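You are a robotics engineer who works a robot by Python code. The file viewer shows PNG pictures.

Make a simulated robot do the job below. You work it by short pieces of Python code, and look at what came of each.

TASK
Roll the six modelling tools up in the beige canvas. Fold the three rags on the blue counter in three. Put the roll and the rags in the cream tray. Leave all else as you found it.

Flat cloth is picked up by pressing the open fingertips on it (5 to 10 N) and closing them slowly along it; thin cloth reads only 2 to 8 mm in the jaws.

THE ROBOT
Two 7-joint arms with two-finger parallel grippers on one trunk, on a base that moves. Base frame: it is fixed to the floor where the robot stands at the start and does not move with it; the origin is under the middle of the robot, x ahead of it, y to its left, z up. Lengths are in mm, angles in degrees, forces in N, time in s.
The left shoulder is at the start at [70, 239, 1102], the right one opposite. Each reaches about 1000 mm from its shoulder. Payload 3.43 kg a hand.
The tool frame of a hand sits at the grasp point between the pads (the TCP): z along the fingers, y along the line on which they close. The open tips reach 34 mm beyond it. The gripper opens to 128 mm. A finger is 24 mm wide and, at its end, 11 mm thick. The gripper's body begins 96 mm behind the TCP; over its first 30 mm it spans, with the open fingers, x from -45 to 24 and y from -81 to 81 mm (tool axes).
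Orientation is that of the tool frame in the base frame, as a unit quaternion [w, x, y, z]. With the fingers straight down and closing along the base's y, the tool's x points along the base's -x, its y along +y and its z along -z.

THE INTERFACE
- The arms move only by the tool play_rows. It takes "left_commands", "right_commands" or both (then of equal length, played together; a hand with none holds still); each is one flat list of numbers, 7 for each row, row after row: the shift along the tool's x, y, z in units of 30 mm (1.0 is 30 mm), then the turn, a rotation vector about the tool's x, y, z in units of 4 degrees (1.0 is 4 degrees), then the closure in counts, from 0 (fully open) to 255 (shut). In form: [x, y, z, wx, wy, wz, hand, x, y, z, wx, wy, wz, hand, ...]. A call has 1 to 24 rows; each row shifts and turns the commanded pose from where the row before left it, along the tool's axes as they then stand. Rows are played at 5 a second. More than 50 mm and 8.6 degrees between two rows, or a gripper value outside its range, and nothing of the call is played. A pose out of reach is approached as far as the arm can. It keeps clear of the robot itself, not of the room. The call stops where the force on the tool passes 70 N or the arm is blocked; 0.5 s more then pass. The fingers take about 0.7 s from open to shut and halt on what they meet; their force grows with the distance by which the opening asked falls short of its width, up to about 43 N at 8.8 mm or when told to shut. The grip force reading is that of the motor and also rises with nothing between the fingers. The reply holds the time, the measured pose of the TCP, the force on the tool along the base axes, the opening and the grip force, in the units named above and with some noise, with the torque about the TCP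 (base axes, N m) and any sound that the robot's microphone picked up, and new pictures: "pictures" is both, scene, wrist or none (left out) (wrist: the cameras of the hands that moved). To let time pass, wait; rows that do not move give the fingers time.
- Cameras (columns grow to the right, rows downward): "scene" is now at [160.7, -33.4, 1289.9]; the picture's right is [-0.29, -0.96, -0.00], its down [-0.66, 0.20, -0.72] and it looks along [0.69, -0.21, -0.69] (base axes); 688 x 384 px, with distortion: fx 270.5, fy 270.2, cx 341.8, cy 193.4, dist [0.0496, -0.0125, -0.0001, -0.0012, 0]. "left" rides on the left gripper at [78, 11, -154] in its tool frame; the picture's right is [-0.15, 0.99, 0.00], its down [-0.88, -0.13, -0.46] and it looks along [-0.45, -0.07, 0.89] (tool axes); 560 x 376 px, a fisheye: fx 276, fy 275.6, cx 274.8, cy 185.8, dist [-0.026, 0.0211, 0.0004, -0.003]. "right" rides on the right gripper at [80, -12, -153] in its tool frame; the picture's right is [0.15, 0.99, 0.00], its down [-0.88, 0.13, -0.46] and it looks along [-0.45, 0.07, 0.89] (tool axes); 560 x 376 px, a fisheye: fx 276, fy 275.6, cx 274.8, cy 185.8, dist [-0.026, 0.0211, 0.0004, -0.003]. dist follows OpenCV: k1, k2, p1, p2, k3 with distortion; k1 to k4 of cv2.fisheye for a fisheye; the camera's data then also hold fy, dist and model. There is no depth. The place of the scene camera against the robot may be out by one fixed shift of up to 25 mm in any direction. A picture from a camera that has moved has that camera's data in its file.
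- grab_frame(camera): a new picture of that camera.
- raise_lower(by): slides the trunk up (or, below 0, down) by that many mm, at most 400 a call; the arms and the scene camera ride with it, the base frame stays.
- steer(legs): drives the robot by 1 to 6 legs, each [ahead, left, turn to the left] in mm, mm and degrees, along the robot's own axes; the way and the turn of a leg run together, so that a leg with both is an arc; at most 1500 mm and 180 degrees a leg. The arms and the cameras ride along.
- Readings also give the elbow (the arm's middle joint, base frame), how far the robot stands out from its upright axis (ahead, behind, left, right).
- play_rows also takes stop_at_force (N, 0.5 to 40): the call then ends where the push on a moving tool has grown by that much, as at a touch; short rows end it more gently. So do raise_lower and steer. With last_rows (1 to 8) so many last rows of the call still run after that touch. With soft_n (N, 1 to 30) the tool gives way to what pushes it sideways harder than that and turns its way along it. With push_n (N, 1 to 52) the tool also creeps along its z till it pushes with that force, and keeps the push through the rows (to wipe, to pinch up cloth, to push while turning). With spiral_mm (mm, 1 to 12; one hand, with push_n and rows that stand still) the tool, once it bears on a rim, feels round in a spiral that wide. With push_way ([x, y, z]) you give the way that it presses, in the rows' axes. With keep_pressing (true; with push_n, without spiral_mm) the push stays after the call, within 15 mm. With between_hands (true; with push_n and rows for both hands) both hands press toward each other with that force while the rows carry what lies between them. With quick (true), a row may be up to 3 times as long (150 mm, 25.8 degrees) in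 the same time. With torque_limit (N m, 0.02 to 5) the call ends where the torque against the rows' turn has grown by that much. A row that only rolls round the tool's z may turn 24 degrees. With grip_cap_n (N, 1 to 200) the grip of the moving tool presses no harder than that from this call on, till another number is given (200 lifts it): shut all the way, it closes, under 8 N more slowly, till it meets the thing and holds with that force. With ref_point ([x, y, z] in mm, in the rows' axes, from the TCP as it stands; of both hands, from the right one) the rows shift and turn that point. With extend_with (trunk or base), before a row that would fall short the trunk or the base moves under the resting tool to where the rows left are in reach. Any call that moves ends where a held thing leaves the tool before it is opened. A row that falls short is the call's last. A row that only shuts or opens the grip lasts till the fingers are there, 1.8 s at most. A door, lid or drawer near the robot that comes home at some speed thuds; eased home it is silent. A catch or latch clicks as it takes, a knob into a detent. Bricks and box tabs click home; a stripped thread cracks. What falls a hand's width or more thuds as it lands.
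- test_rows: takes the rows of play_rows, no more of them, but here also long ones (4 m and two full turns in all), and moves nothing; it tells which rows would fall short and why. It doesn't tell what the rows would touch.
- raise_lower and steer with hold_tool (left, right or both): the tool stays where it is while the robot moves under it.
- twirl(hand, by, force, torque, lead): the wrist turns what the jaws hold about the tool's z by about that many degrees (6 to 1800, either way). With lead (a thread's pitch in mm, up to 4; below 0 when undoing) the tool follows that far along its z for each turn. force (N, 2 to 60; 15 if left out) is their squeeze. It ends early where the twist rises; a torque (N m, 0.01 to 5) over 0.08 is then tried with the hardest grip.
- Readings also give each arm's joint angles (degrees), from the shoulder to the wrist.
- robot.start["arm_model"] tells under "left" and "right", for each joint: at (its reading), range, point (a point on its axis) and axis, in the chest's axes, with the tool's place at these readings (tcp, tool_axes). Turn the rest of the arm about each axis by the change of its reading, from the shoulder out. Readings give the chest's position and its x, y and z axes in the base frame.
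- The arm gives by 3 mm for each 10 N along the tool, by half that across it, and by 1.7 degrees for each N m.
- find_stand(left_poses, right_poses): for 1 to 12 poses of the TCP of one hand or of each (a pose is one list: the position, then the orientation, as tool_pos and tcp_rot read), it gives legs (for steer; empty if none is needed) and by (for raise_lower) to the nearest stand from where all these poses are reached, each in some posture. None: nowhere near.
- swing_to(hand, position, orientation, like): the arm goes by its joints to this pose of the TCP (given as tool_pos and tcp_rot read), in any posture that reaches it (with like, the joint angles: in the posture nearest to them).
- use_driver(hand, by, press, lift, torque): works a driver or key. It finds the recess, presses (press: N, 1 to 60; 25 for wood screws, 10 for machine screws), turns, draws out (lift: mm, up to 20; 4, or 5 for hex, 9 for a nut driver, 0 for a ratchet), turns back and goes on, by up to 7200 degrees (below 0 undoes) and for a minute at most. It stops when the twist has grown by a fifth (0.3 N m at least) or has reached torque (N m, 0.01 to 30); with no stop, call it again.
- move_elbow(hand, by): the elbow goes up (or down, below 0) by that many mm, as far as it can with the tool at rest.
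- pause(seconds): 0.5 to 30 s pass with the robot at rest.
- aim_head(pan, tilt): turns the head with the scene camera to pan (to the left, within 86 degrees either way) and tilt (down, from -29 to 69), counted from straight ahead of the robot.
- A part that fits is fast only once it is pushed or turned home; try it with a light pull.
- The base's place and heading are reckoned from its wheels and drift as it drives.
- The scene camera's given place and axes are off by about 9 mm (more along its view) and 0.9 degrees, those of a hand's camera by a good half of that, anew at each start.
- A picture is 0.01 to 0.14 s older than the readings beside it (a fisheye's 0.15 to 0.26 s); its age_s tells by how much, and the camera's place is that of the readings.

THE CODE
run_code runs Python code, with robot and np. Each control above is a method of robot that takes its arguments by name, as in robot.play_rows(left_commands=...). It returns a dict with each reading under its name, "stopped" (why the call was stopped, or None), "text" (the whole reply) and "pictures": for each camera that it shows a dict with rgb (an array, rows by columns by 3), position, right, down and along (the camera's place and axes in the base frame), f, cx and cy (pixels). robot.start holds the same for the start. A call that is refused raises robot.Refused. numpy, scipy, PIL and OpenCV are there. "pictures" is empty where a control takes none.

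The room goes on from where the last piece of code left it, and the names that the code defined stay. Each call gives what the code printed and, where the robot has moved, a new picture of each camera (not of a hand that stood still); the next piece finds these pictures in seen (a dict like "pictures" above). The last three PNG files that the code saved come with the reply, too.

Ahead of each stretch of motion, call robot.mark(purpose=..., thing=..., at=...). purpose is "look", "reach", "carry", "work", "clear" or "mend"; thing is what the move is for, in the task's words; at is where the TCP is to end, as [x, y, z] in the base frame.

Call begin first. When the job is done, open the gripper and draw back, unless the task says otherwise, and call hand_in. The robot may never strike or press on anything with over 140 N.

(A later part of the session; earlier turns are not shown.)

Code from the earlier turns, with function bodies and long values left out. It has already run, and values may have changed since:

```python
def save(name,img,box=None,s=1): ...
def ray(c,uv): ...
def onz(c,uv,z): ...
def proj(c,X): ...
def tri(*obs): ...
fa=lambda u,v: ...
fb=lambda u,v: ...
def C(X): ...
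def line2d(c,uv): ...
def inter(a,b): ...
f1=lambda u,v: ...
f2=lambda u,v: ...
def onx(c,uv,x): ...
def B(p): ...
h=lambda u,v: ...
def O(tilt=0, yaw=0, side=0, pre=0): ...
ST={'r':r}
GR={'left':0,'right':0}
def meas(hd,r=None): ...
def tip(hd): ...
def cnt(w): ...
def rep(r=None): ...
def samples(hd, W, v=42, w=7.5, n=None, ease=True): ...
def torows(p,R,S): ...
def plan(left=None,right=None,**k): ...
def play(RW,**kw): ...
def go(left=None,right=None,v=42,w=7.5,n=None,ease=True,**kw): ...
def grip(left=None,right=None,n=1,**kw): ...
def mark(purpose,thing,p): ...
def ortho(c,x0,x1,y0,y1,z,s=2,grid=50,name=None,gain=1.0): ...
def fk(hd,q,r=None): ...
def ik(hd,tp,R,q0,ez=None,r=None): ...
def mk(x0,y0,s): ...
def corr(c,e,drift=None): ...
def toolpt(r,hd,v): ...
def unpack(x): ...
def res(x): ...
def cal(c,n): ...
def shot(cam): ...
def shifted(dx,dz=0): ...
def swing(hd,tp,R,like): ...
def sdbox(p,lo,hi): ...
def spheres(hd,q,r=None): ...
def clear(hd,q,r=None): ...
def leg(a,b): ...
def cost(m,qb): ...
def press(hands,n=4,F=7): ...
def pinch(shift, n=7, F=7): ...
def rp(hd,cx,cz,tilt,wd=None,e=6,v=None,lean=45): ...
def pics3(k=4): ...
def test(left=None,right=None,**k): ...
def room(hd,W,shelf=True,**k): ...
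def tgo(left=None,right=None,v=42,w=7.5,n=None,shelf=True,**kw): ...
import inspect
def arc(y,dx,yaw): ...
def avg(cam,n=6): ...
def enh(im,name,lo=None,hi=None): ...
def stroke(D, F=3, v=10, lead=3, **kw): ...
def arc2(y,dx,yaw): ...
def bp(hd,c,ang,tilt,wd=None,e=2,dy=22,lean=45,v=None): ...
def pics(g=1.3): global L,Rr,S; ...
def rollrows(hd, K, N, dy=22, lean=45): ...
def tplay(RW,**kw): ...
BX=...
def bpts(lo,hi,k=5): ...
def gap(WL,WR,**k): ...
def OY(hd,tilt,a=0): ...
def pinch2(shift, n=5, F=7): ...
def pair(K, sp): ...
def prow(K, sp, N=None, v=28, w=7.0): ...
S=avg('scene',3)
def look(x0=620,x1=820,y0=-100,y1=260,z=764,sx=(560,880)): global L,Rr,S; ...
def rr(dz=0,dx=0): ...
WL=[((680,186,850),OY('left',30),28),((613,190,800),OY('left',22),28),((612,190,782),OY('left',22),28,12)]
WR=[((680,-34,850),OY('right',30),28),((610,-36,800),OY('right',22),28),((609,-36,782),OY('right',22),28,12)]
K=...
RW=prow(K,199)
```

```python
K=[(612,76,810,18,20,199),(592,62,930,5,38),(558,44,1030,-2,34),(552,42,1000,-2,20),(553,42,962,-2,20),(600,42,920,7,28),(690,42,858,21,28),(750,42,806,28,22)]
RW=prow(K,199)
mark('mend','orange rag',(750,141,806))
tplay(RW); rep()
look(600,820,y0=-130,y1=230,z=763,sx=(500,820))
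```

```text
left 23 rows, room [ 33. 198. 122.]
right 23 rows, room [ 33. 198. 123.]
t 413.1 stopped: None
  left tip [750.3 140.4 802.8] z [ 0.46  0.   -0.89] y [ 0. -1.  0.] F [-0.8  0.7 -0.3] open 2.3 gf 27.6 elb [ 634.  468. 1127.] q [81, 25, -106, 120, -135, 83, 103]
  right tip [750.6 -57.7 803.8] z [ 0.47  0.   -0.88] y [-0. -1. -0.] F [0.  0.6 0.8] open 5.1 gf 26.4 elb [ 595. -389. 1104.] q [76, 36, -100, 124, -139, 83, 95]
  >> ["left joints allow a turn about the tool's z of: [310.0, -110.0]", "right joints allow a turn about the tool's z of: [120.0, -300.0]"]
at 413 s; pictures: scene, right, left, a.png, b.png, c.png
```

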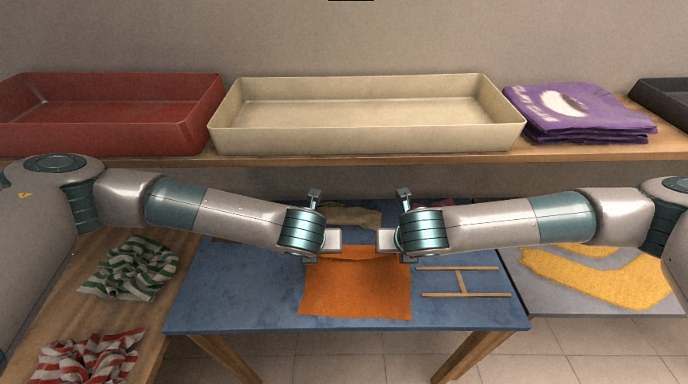

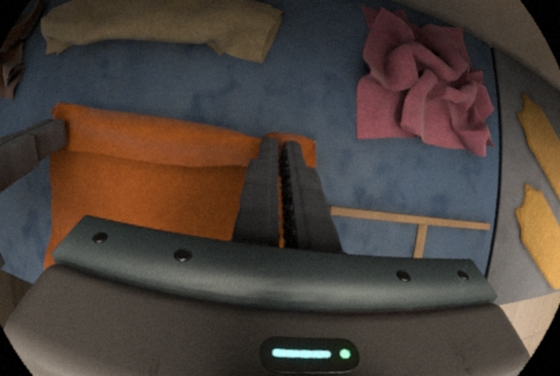

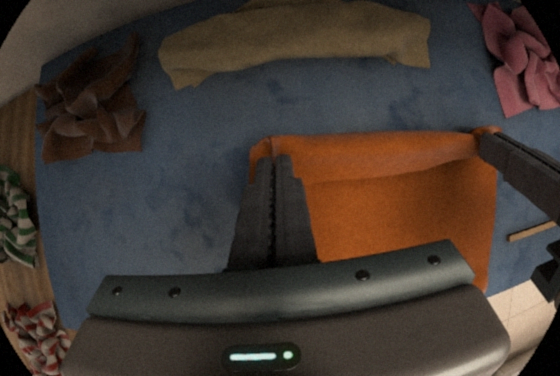

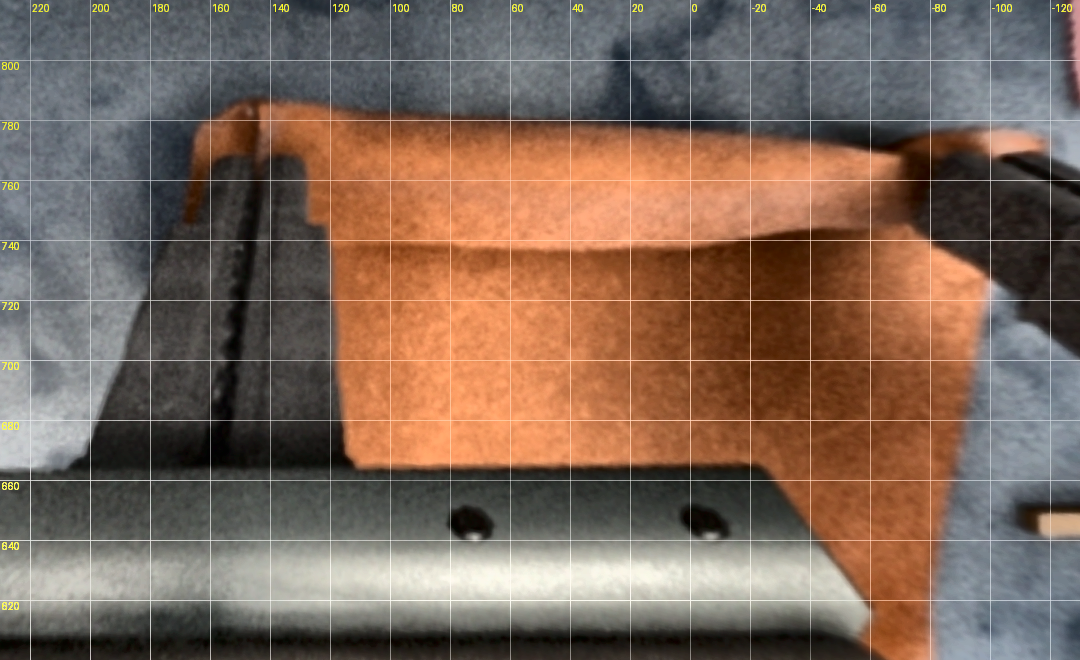

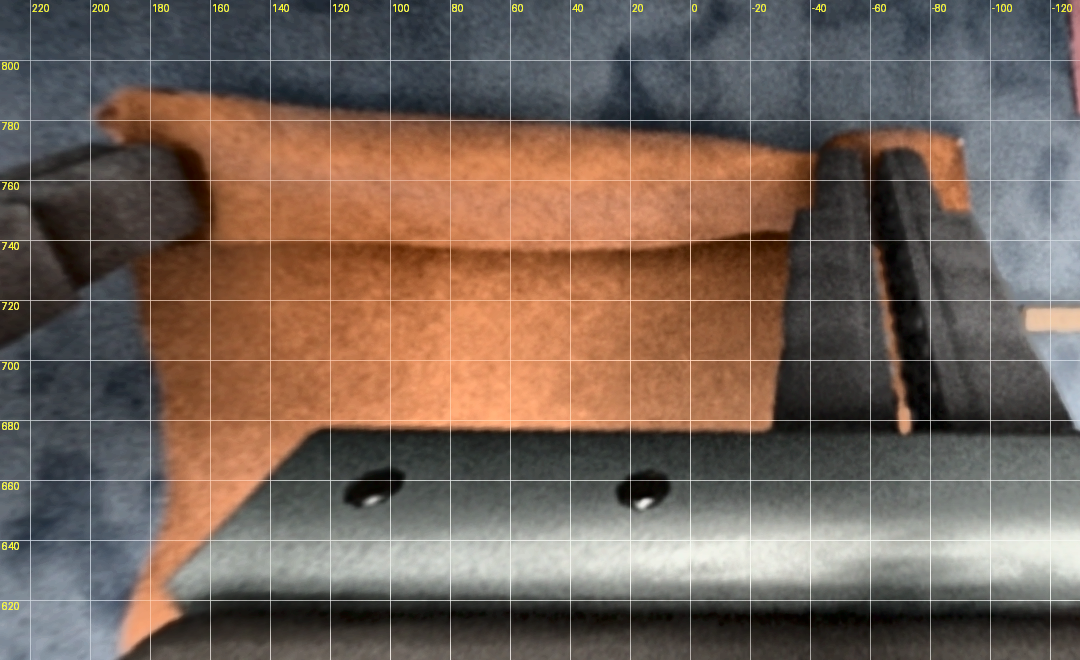

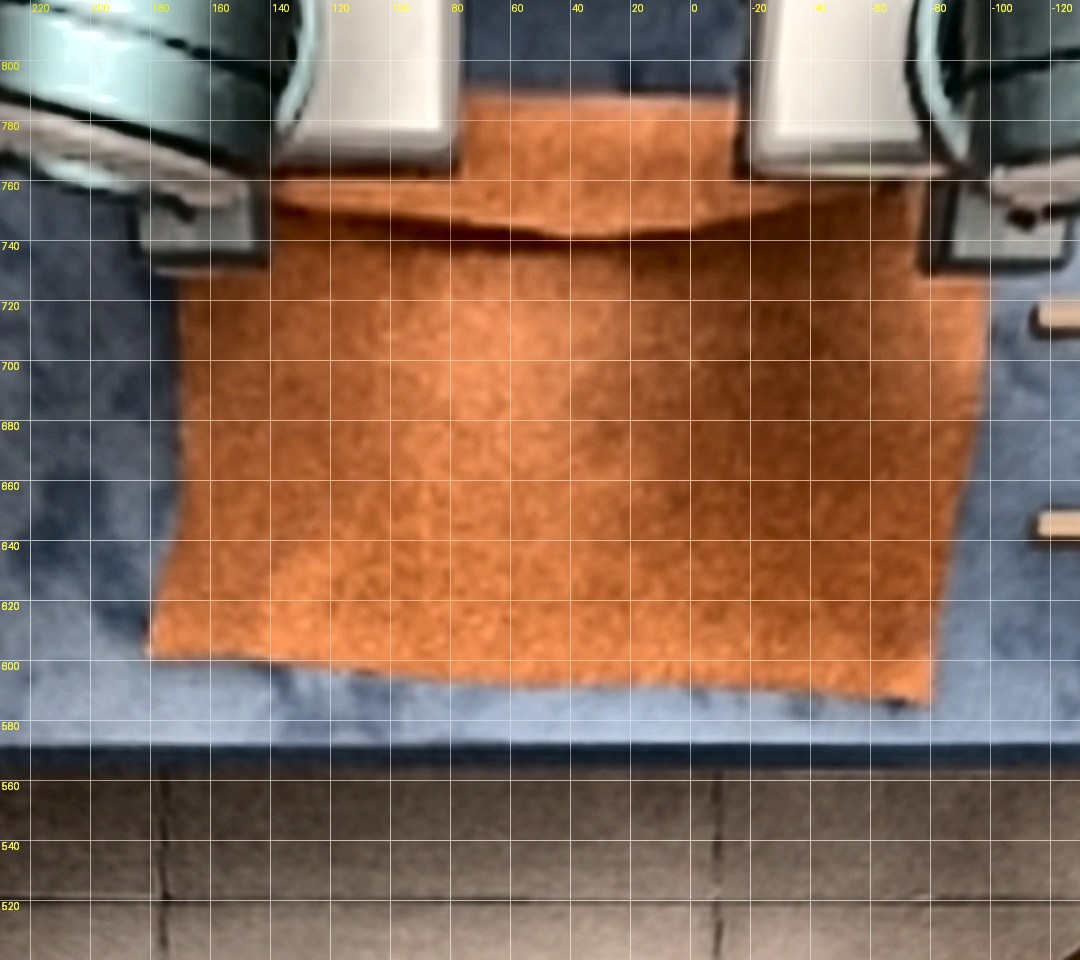

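```python
src=inspect.getsource(prow).replace("def prow(K,sp,N=None,v=28,w=7.0):","def prow(K,sp,N=None,v=28,w=7.0,skew=0):").replace("np.array([k[0],k[1]+s*s_/2,k[2]],float)","np.array([k[0]+s*skew/2,k[1]+s*s_/2,k[2]],float)")
SRC={'prow':src}; exec(src)
K=[(733,40,802,26,14),(710,39,787,23,13),(697,38.5,772,22,8)]
RW=prow(K,199,skew=11)
mark('work','orange rag',(702,138,771))
tplay(RW); rep()
look(600,800,y0=-130,y1=230,z=765,sx=(540,820))
```

```text
left 8 rows, room [ 34. 198. 110.]
right 8 rows, room [ 38. 203. 110.]
t 415.3 stopped: None
  left tip [702.8 138.  771.8] z [ 0.38 -0.   -0.92] y [-0. -1.  0.] F [-0.8  1.2 -0.1] open 2.3 gf 27.2 elb [ 630.  465. 1105.] q [78, 25, -107, 122, -134, 83, 105]
  right tip [691.2 -60.6 772. ] z [ 0.37  0.01 -0.93] y [ 0.   -1.   -0.01] F [0.4 1.1 1.2] open 2.3 gf 14.7 elb [ 585. -394. 1084.] q [73, 36, -102, 128, -137, 84, 98]
  >> ["left joints allow a turn about the tool's z of: [310.0, -110.0]", "right joints allow a turn about the tool's z of: [120.0, -300.0]"]
at 415 s; pictures: scene, right, left, a.png, b.png, c.png
```

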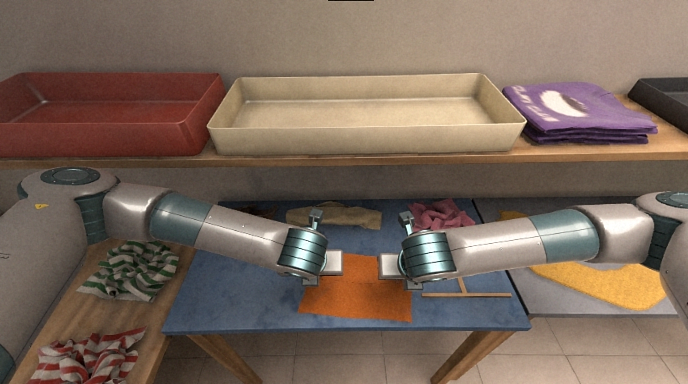

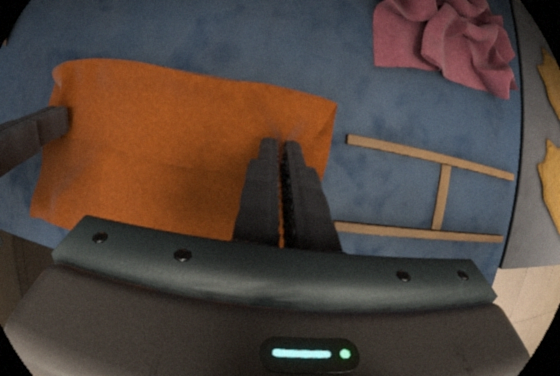

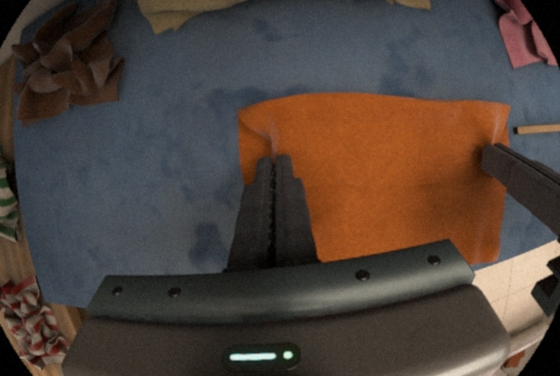

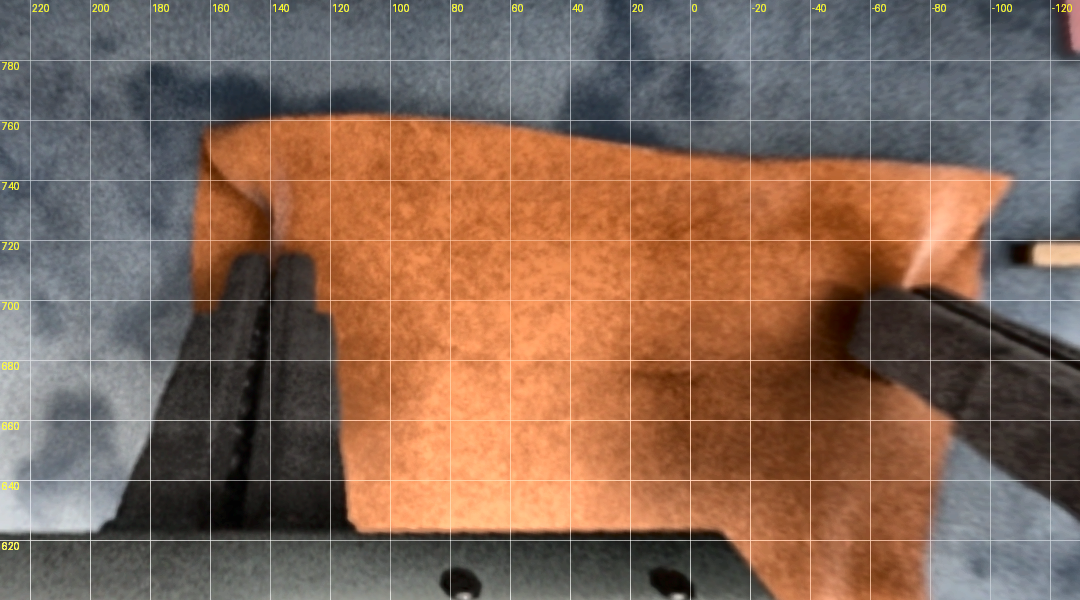

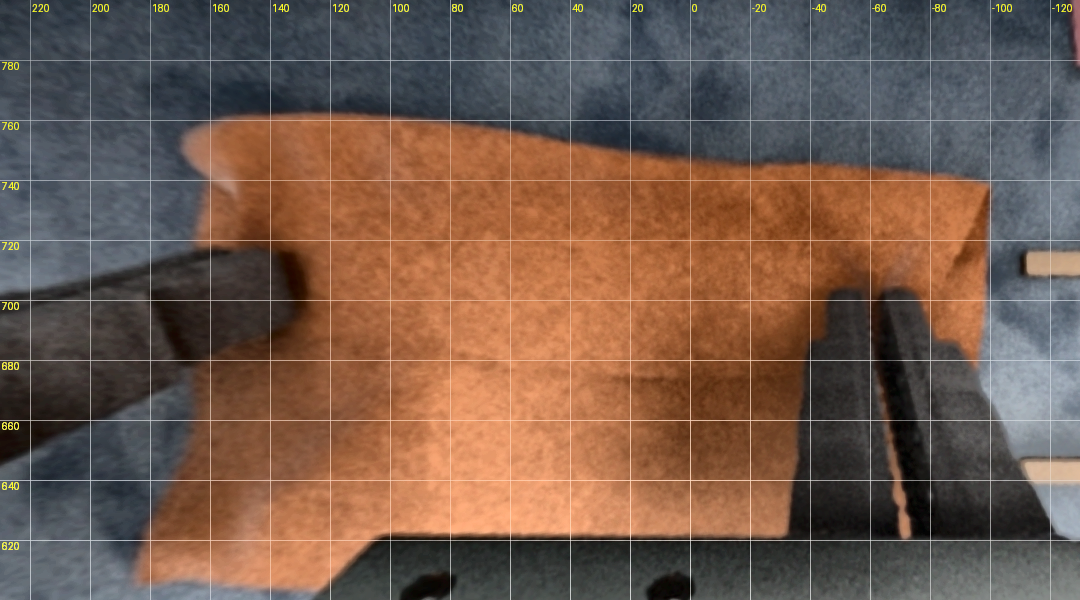

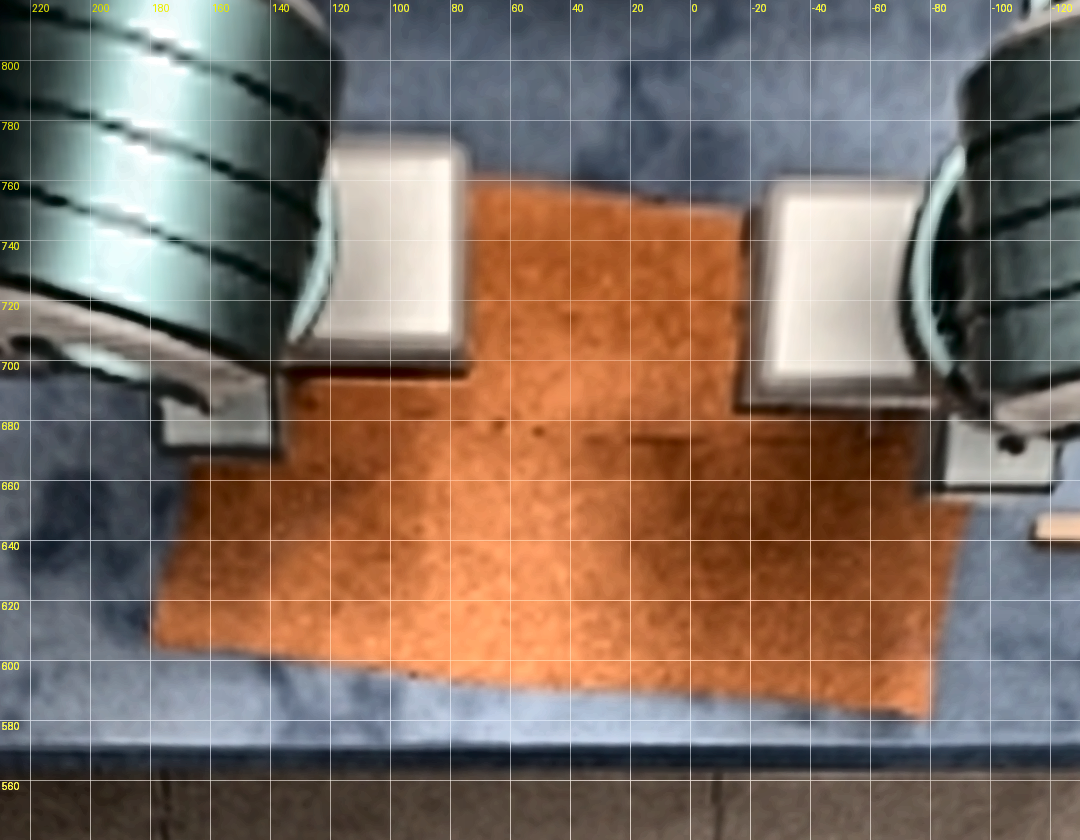

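```python
mark('work','orange rag',(702,151,769))
go([((702.8,138,769),None,None,3)],[((691.2,-60.6,769),None,None,3)],ease=False)
go([((703,151,769),None,28,4)],[((691,-73.5,769),None,28,4)],ease=False); grip(left=28,right=28); rep()
def sp(hd,P,t,w,fing='far',v=None,lean=45,wd=None):
    # pose with the inner lower corner of one finger at P
    s=1 if hd=='left' else -1; R=O(t,90*s,pre=-lean); u=np.array([np.cos(np.radians(t)),0,np.sin(np.radians(t))])
    p=np.array(P,float)+R.apply([11,0,0])+u*(w/2)*(-1 if fing=='far' else 1); wd=w if wd is None else wd
    return (p,R,wd) if v is None else (p,R,wd,v)
WL=[((698,152,795),OY('left',22),28,14),((640,160,830),O(22,140,pre=-22),60),sp('left',(622,155,790),33,80),sp('left',(620,155,768),34,80,v=10)]
WR=[((686,-73,795),OY('right',22),28,14),((625,-66,830),O(22,-140,pre=-22),60),sp('right',(604,-54,790),33,80),sp('right',(602,-54,768),34,80,v=10)]
print(gap(WL,WR),test(WL,WR))
look(600,800,y0=-130,y1=230,z=765,sx=(540,820))
```

```text
t 417.4 stopped: None
  left tip [703.2 150.7 769.3] z [ 0.38  0.   -0.92] y [-0. -1. -0.] F [-0.7  1.6  0.1] open 28.1 gf 0.1 elb [ 626.  478. 1105.] q [78, 27, -107, 123, -134, 83, 104]
  right tip [690.6 -73.2 767.1] z [ 0.37  0.01 -0.93] y [-0.   -1.   -0.01] F [-0.2  1.4  0.8] open 28.1 gf 0.0 elb [ 578. -405. 1087.] q [73, 38, -103, 128, -138, 83, 97]
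  >> ["left joints allow a turn about the tool's z of: [310.0, -120.0]", "right joints allow a turn about the tool's z of: [130.0, -300.0]"]
20 rows; left hand would fall short: row 9, 10, 11, 12, 13, 14, 15, 16, 19 (row 9: joint 4 at its end (1 is at the shoulder); short by 11.0 mm and 7.0 degrees; another posture of the arm reaches the last pose; with extend_with the robot looks for a place from which the rows are in reach)
right hand would fall short: row 7, 8, 9, 10, 11, 12, 13 (row 7: joint 4 at its end (1 is at the shoulder); short by 9.0 mm and 4.0 degrees; another posture of the arm reaches the last pose; with extend_with the robot lo
63 False
at 417 s; pictures: scene, right, left, a.png, b.png, c.png
```

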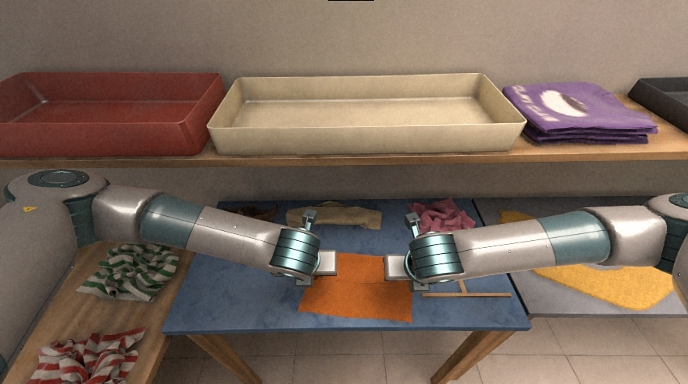

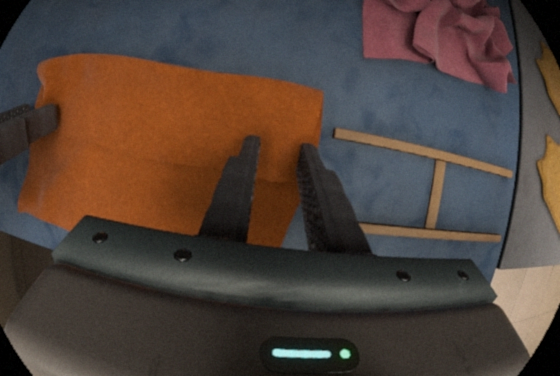

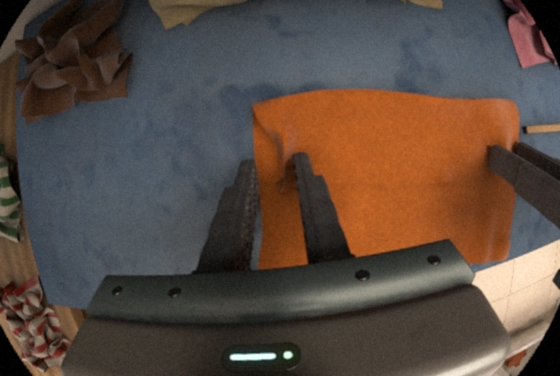

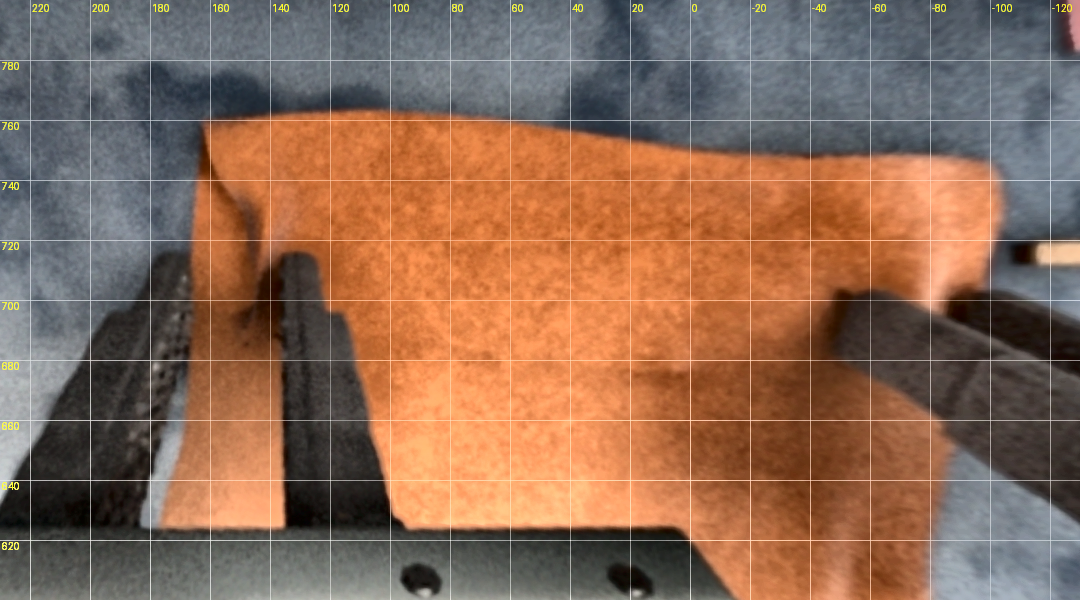

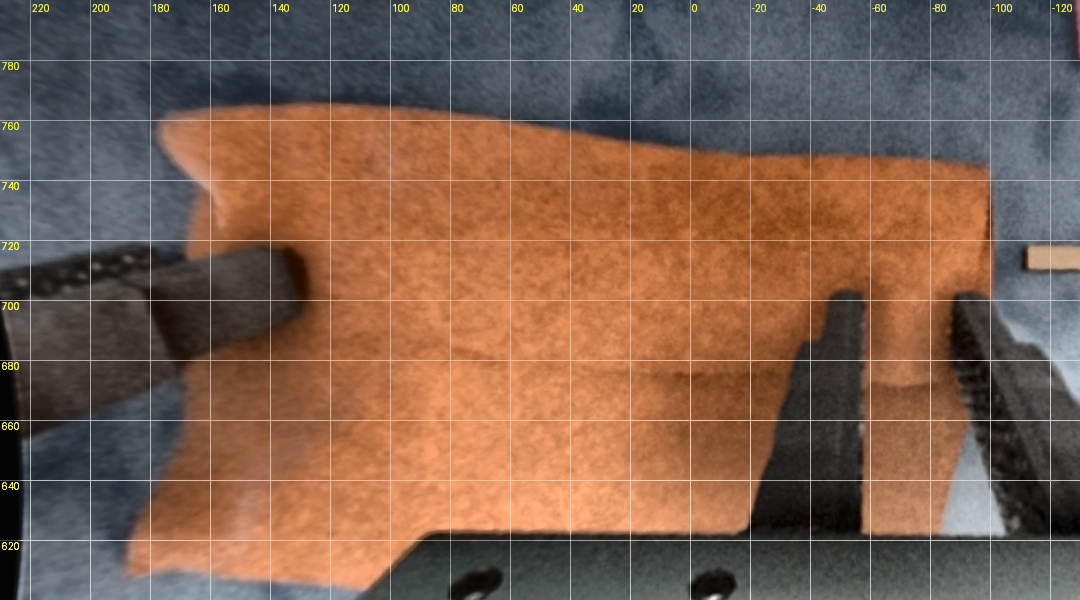

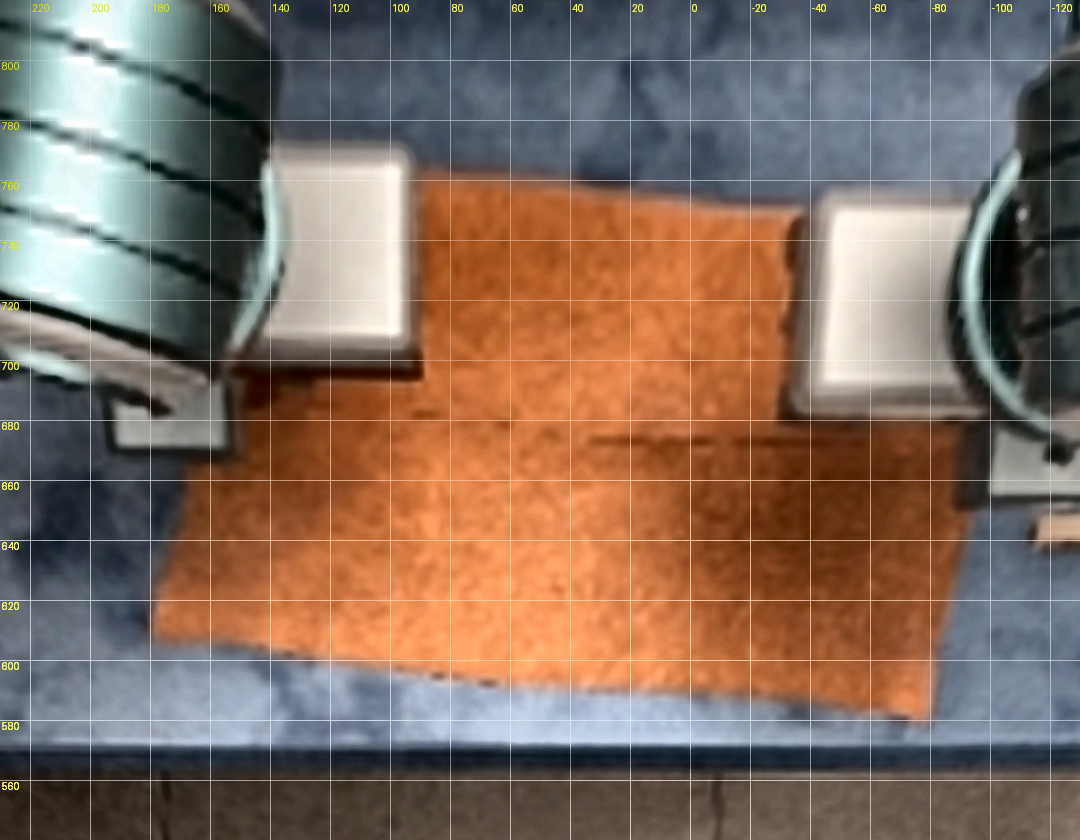

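```python
def shd(hd):
    return fk(hd,np.array(ST['r'][hd+'_joint angles']))[0][1]
def wdist(hd,W,**k): 
    s_=shd(hd); return round(min(np.linalg.norm(p+R.apply([0,0,-236])-s_) for p,R,g in samples(hd,W,**k)))
print(shd('left').round(),shd('right').round())
WL=[((698,152,793),OY('left',20),28,14),((668,160,815),O(6,132,pre=-25),50),sp('left',(632,155,798),18,74),sp('left',(623,155,768),32,80,v=12)]
WR=[((686,-73,793),OY('right',20),28,14),((652,-62,815),O(6,-132,pre=-25),50),sp('right',(612,-54,798),18,74),sp('right',(601,-54,768),32,80,v=12)]
print(wdist('left',WL),wdist('right',WR),gap(WL,WR),test(WL,WR))
```

```text
[ 240.  314. 1199.] [ 240. -164. 1199.]
348 333 63 True
at 417 s; pictures: scene
```

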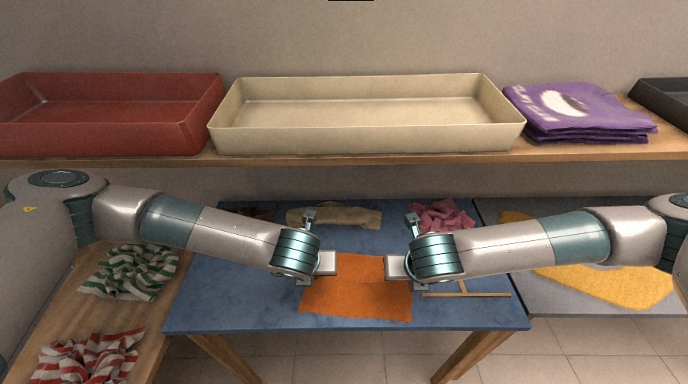

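```python
def wmm(g): return float(np.interp(g,[cnt(128),cnt(0)],[128,0]))
def fpts(w):
    P=[]
    for s in (-1,1):
        for z in np.linspace(34,-96,27):
            th=11 if z>-5 else 20
            for x in (-11,11):
                for y in np.linspace(w/2,w/2+th,4): P.append([x,s*y,z])
    return np.array(P)
BODY=np.concatenate([bpts(*b,k=9) for b in BX[1:4]])
def edgeroom(S_):
    return (round(min(sdbox(p+R.apply(fpts(wmm(g))),[575,-345,600],[975,478,761]).min() for p,R,g in S_),1),round(min(sdbox(p+R.apply(BODY),[575,-345,600],[975,478,761]).min() for p,R,g in S_)))
print(edgeroom(samples('left',WL)),edgeroom(samples('right',WR)))
assert min(edgeroom(samples('left',WL))+edgeroom(samples('right',WR)))>3
mark('reach','orange rag',WL[-1][0])
go(WL,WR); rep()
look(540,760,y0=-130,y1=230,z=762,sx=(520,800))
```

```text
(np.float64(7.0), 37) (np.float64(7.0), 49)
t 422.1 stopped: None
  left tip [585.8 147.4 753.2] z [ 0.38 -0.71 -0.6 ] y [-0.85 -0.   -0.53] F [-0.6  3.7 -0.1] open 80.3 gf 0.1 elb [394. 656. 992.] q [36, 57, -84, 133, -164, 31, -9]
  right tip [563.  -46.9 752.6] z [ 0.38  0.7  -0.6 ] y [ 0.85 -0.    0.53] F [1.1 1.3 0.9] open 80.3 gf 0.0 elb [ 353. -540. 1021.] q [31, 65, -82, 135, -165, 26, -12]
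  >> ["left joints allow a turn about the tool's z of: [160.0, -270.0]", "right joints allow a turn about the tool's z of: [270.0, -160.0]"]
at 422 s; pictures: scene, right, left, a.png, b.png, c.png
```

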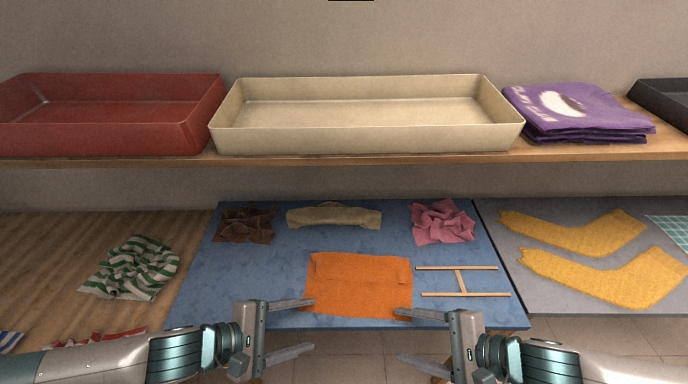

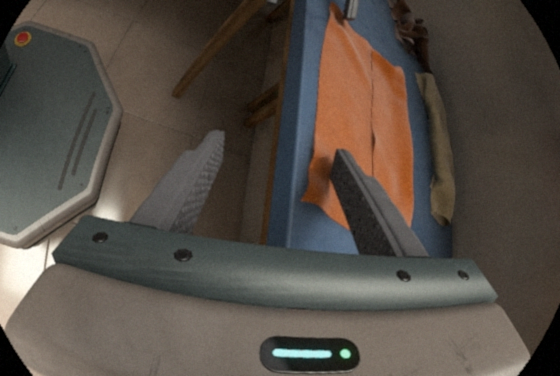

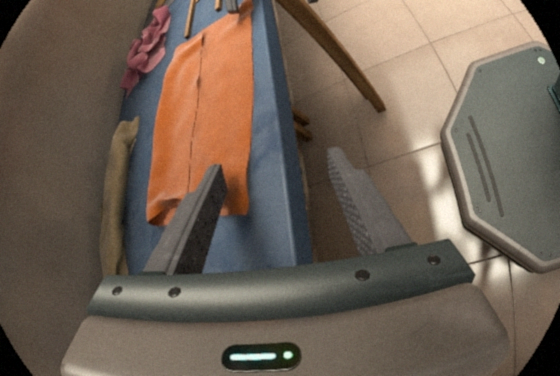

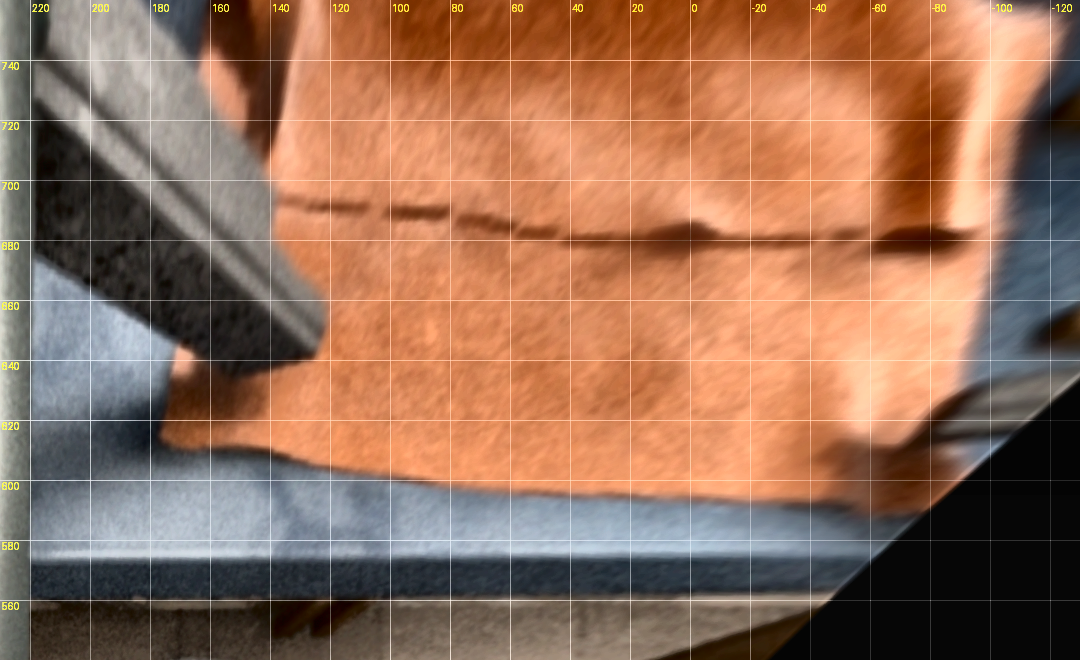

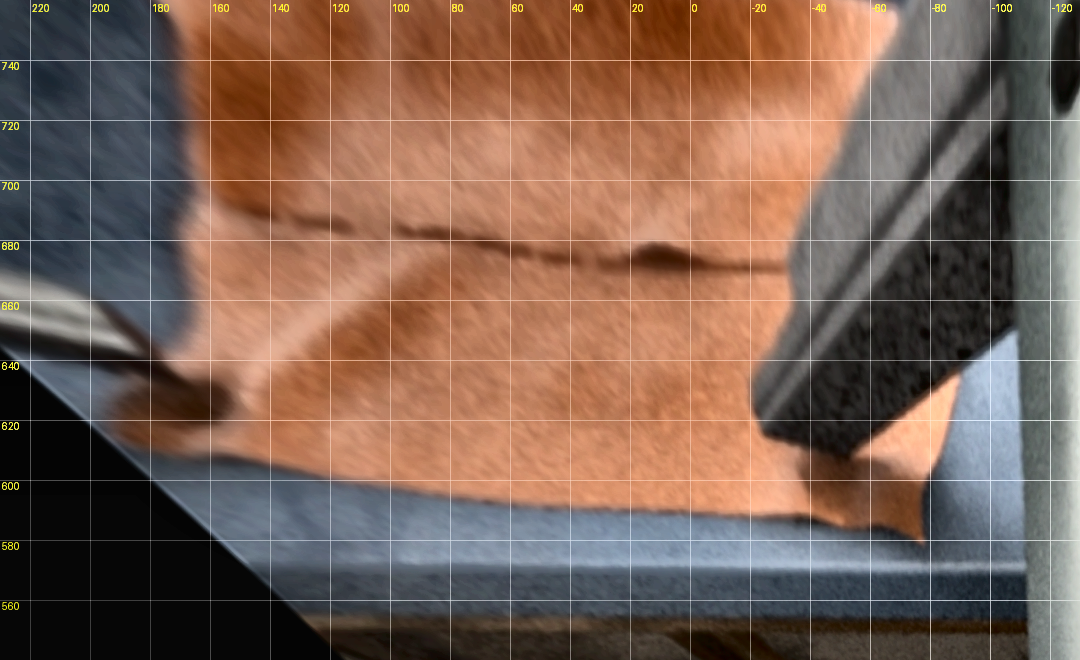

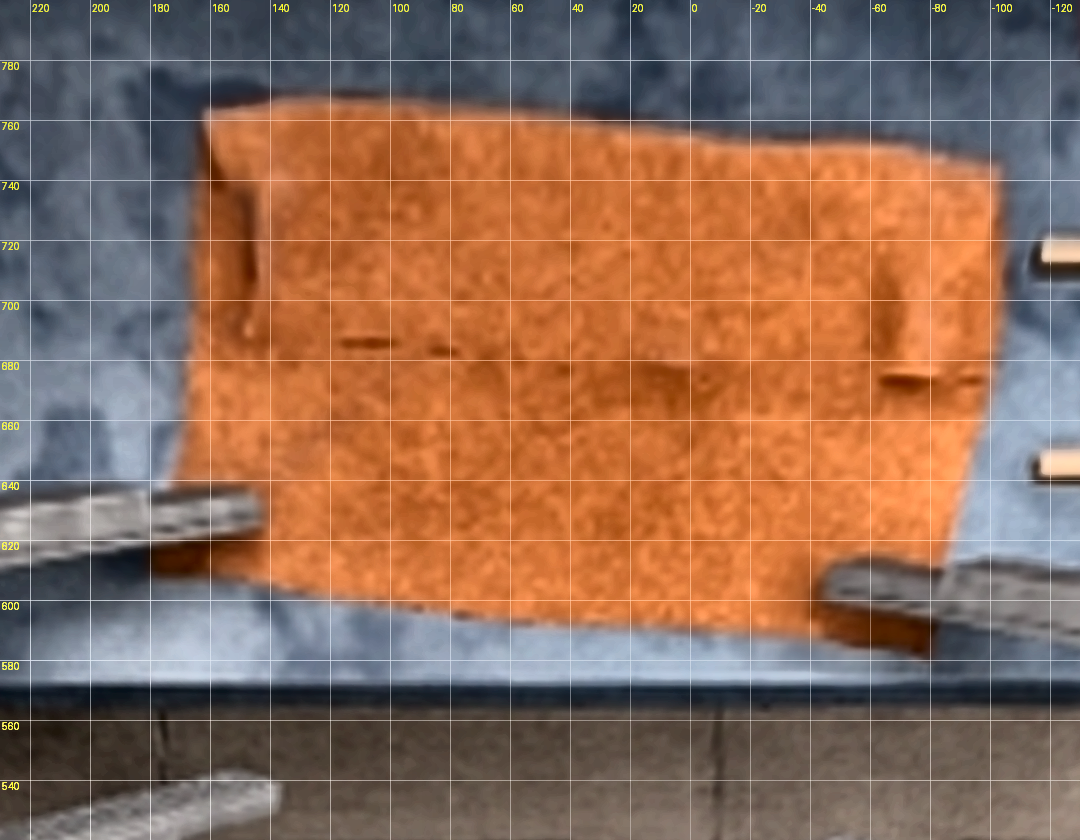

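```python
def fp(hd,fing='far'):
    p,R=meas(hd); w=ST['r'][hd+'_opening']; u=R.apply([0,1,0]); u=u*np.sign(u[0])
    return p+R.apply([-11,0,34])+u*w/2*(1 if fing=='far' else -1)
def slide(D,v=9,**kw):
    n=int(np.ceil(max(np.linalg.norm(d) for d in D.values())/v))+1; u=np.ones(n); u[0]=.55; u[-1]=.45; u/=u.sum(); RW={}
    for hd,d in D.items():
        p,R=meas(hd); rw=np.zeros((n,7)); rw[:,:3]=u[:,None]*R.inv().apply(np.array(d,float))/30; rw[:,6]=GR[hd]; RW[hd]=rw
    return tplay(RW,**kw)
mark('work','orange rag',(540,147,747))
go([sp('left',(626,155,762.5),31,80,v=5)],[sp('right',(604,-54,762.5),31,80,v=5)],ease=False)
press(['left','right'],n=4,F=2.5); rep(); print(fp('left'),fp('right'))
slide({hd:(577-fp(hd)[0],0,0) for hd in ('left','right')}); rep(); print(fp('left'),fp('right'))
pics(1.2); enh(ortho(S,520,800,-130,230,762,s=3,grid=20),'c.png')
```

```text
t 424.0 stopped: None
  left tip [587.  147.  748.4] z [ 0.36 -0.71 -0.6 ] y [-0.86 -0.   -0.51] F [-0.2  2.6  0.6] open 80.3 gf 0.4 elb [390. 654. 986.] q [34, 57, -82, 132, -160, 32, -13]
  right tip [566.6 -43.7 748. ] z [ 0.36  0.71 -0.6 ] y [0.86 0.   0.52] F [0.5 0.2 4. ] open 80.3 gf 0.6 elb [ 352. -537. 1015.] q [30, 64, -80, 133, -159, 25, -17]
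  >> ["left joints allow a turn about the tool's z of: [160.0, -270.0]", "right joints allow a turn about the tool's z of: [270.0, -160.0]"]
[625.45812531 154.93145632 762.32866271] [605.03243249 -51.40507061 762.01982552]
t 426.0 stopped: None
  left tip [539.4 147.7 748.6] z [ 0.36 -0.71 -0.6 ] y [-0.86 -0.   -0.51] F [1.  2.6 0.5] open 80.3 gf 0.1 elb [330. 656. 956.] q [18, 57, -69, 137, -160, 36, -21]
  right tip [539.7 -43.8 747.9] z [ 0.36  0.71 -0.6 ] y [ 0.85 -0.    0.52] F [2.8 1.  3.4] open 80.3 gf 1.0 elb [ 310. -537.  995.] q [15, 64, -66, 136, -156, 28, -25]
  >> ["left joints allow a turn about the tool's z of: [150.0, -270.0]", "right joints allow a turn about the tool's z of: [270.0, -150.0]"]
[577.83807041 155.54819891 762.52866271] [578.08509143 -51.50631915 762.05456386]
at 426 s; pictures: scene, right, left, a.png, b.png, c.png
```

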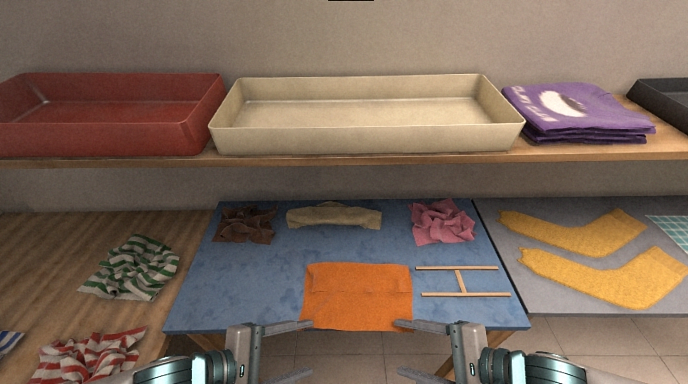

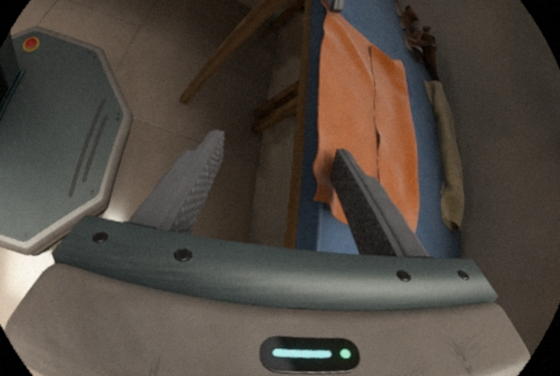

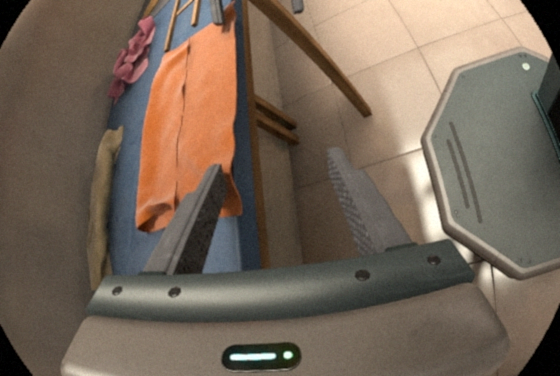

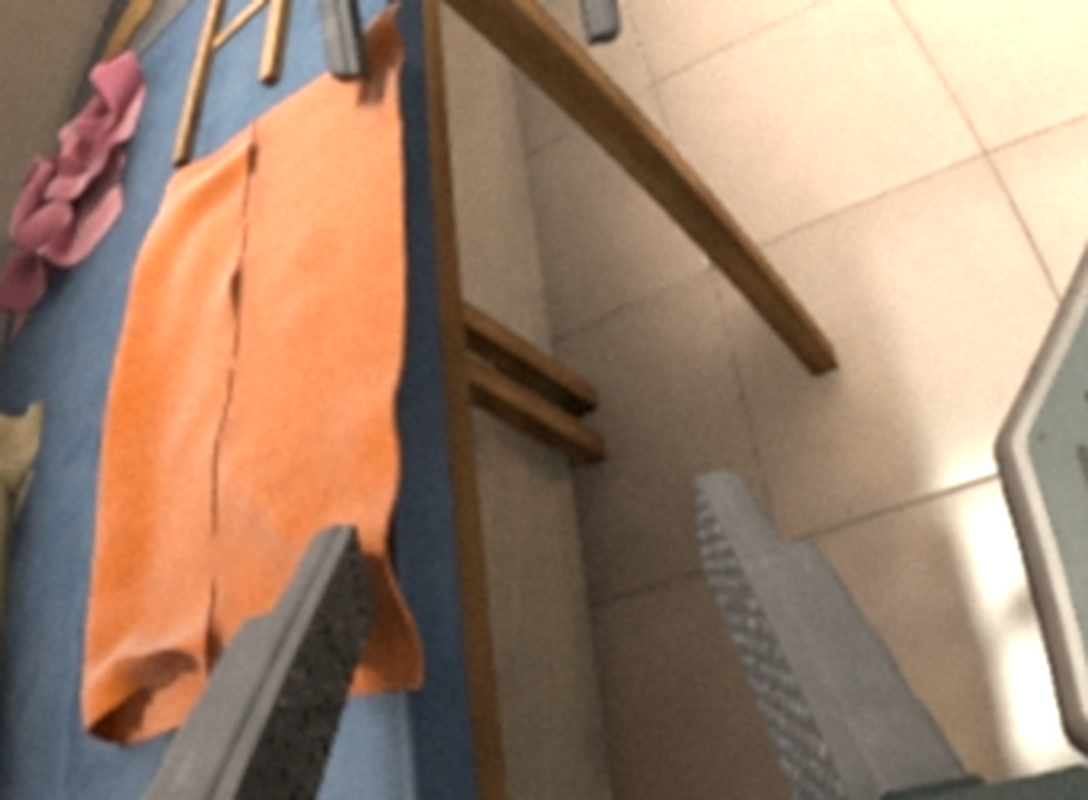

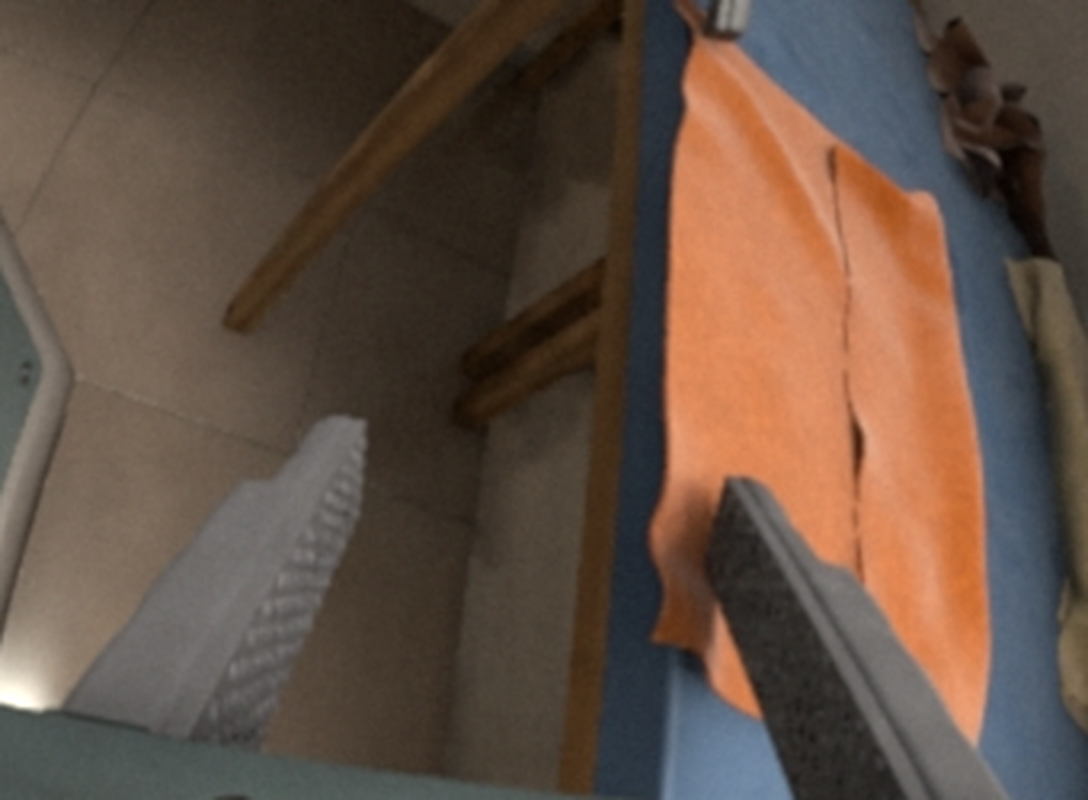

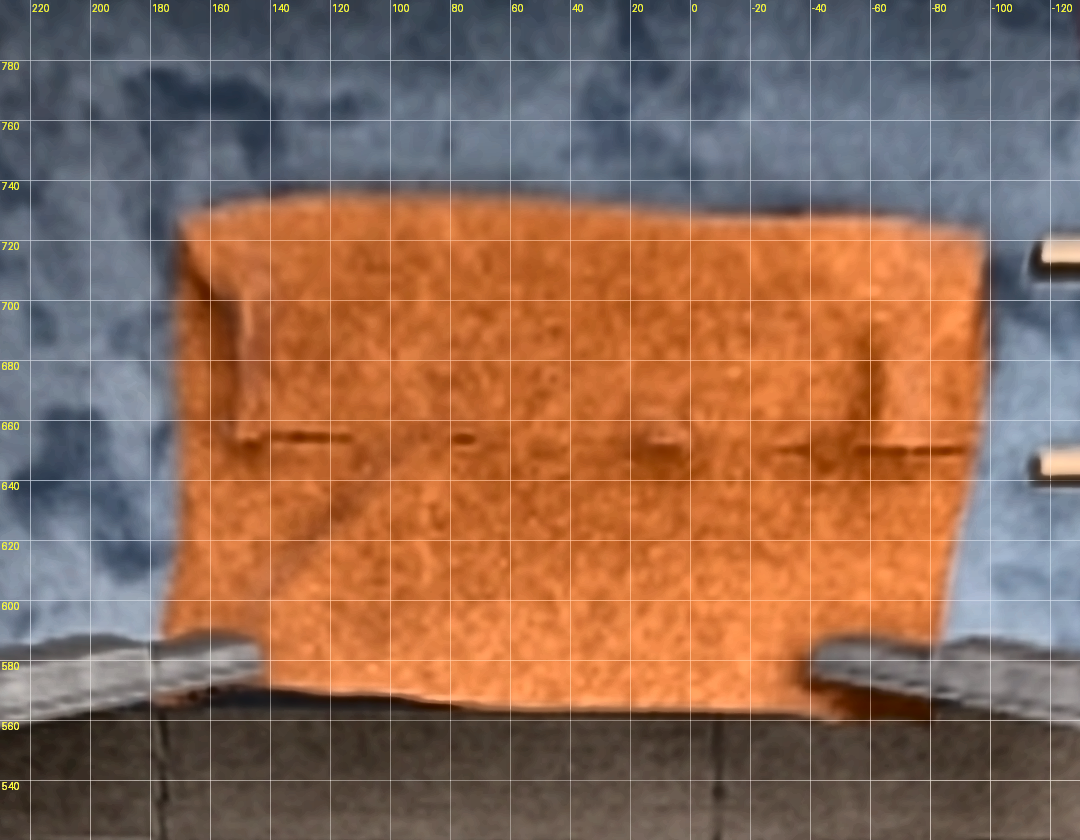

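```python
mark('mend','orange rag',(540,147,747))
go([sp('left',(583,155,767),31,80,v=5),sp('left',(591,155,765),31,80,v=6),sp('left',(591,155,760.8),31,80,v=4)],None,ease=False); rep(); print(fp('left'))
slide({'left':(577-fp('left')[0],0,0)},v=7); rep(); print(fp('left'),fp('right'))
pics(1.2); enh(ortho(S,520,800,-130,230,762,s=3,grid=20),'c.png')
```

```text
t 427.3 stopped: None
  left tip [552.4 146.5 748. ] z [ 0.36 -0.71 -0.6 ] y [-0.86 -0.   -0.52] F [-0.4  2.5  3.3] open 80.3 gf 0.9 elb [322. 648. 944.] q [14, 55, -63, 136, -154, 37, -28]
  right tip [539.4 -43.8 747.9] z [ 0.36  0.71 -0.6 ] y [ 0.85 -0.    0.52] F [3.2 1.4 3.5] open 80.3 gf 1.2 elb [ 310. -536.  995.] q [15, 64, -67, 136, -156, 28, -25]
  >> ["left joints allow a turn about the tool's z of: [150.0, -270.0]"]
[590.80050632 154.24795595 762.00665874]
t 428.4 stopped: None
  left tip [539.4 147.2 747.6] z [ 0.37 -0.71 -0.6 ] y [-0.85 -0.   -0.52] F [0.7 2.8 4.3] open 80.3 gf 1.4 elb [297. 644. 933.] q [8, 54, -57, 137, -154, 38, -32]
  right tip [539.4 -43.8 747.9] z [ 0.36  0.71 -0.6 ] y [0.86 0.   0.52] F [2.4 1.3 3.5] open 80.3 gf 1.2 elb [ 310. -537.  995.] q [15, 64, -67, 136, -156, 28, -25]
  >> ["left joints allow a turn about the tool's z of: [150.0, -270.0]"]
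[577.70069836 155.04770482 761.76210898] [577.85280664 -51.44432169 762.03919772]
at 428 s; pictures: scene, a.png, b.png, c.png
```

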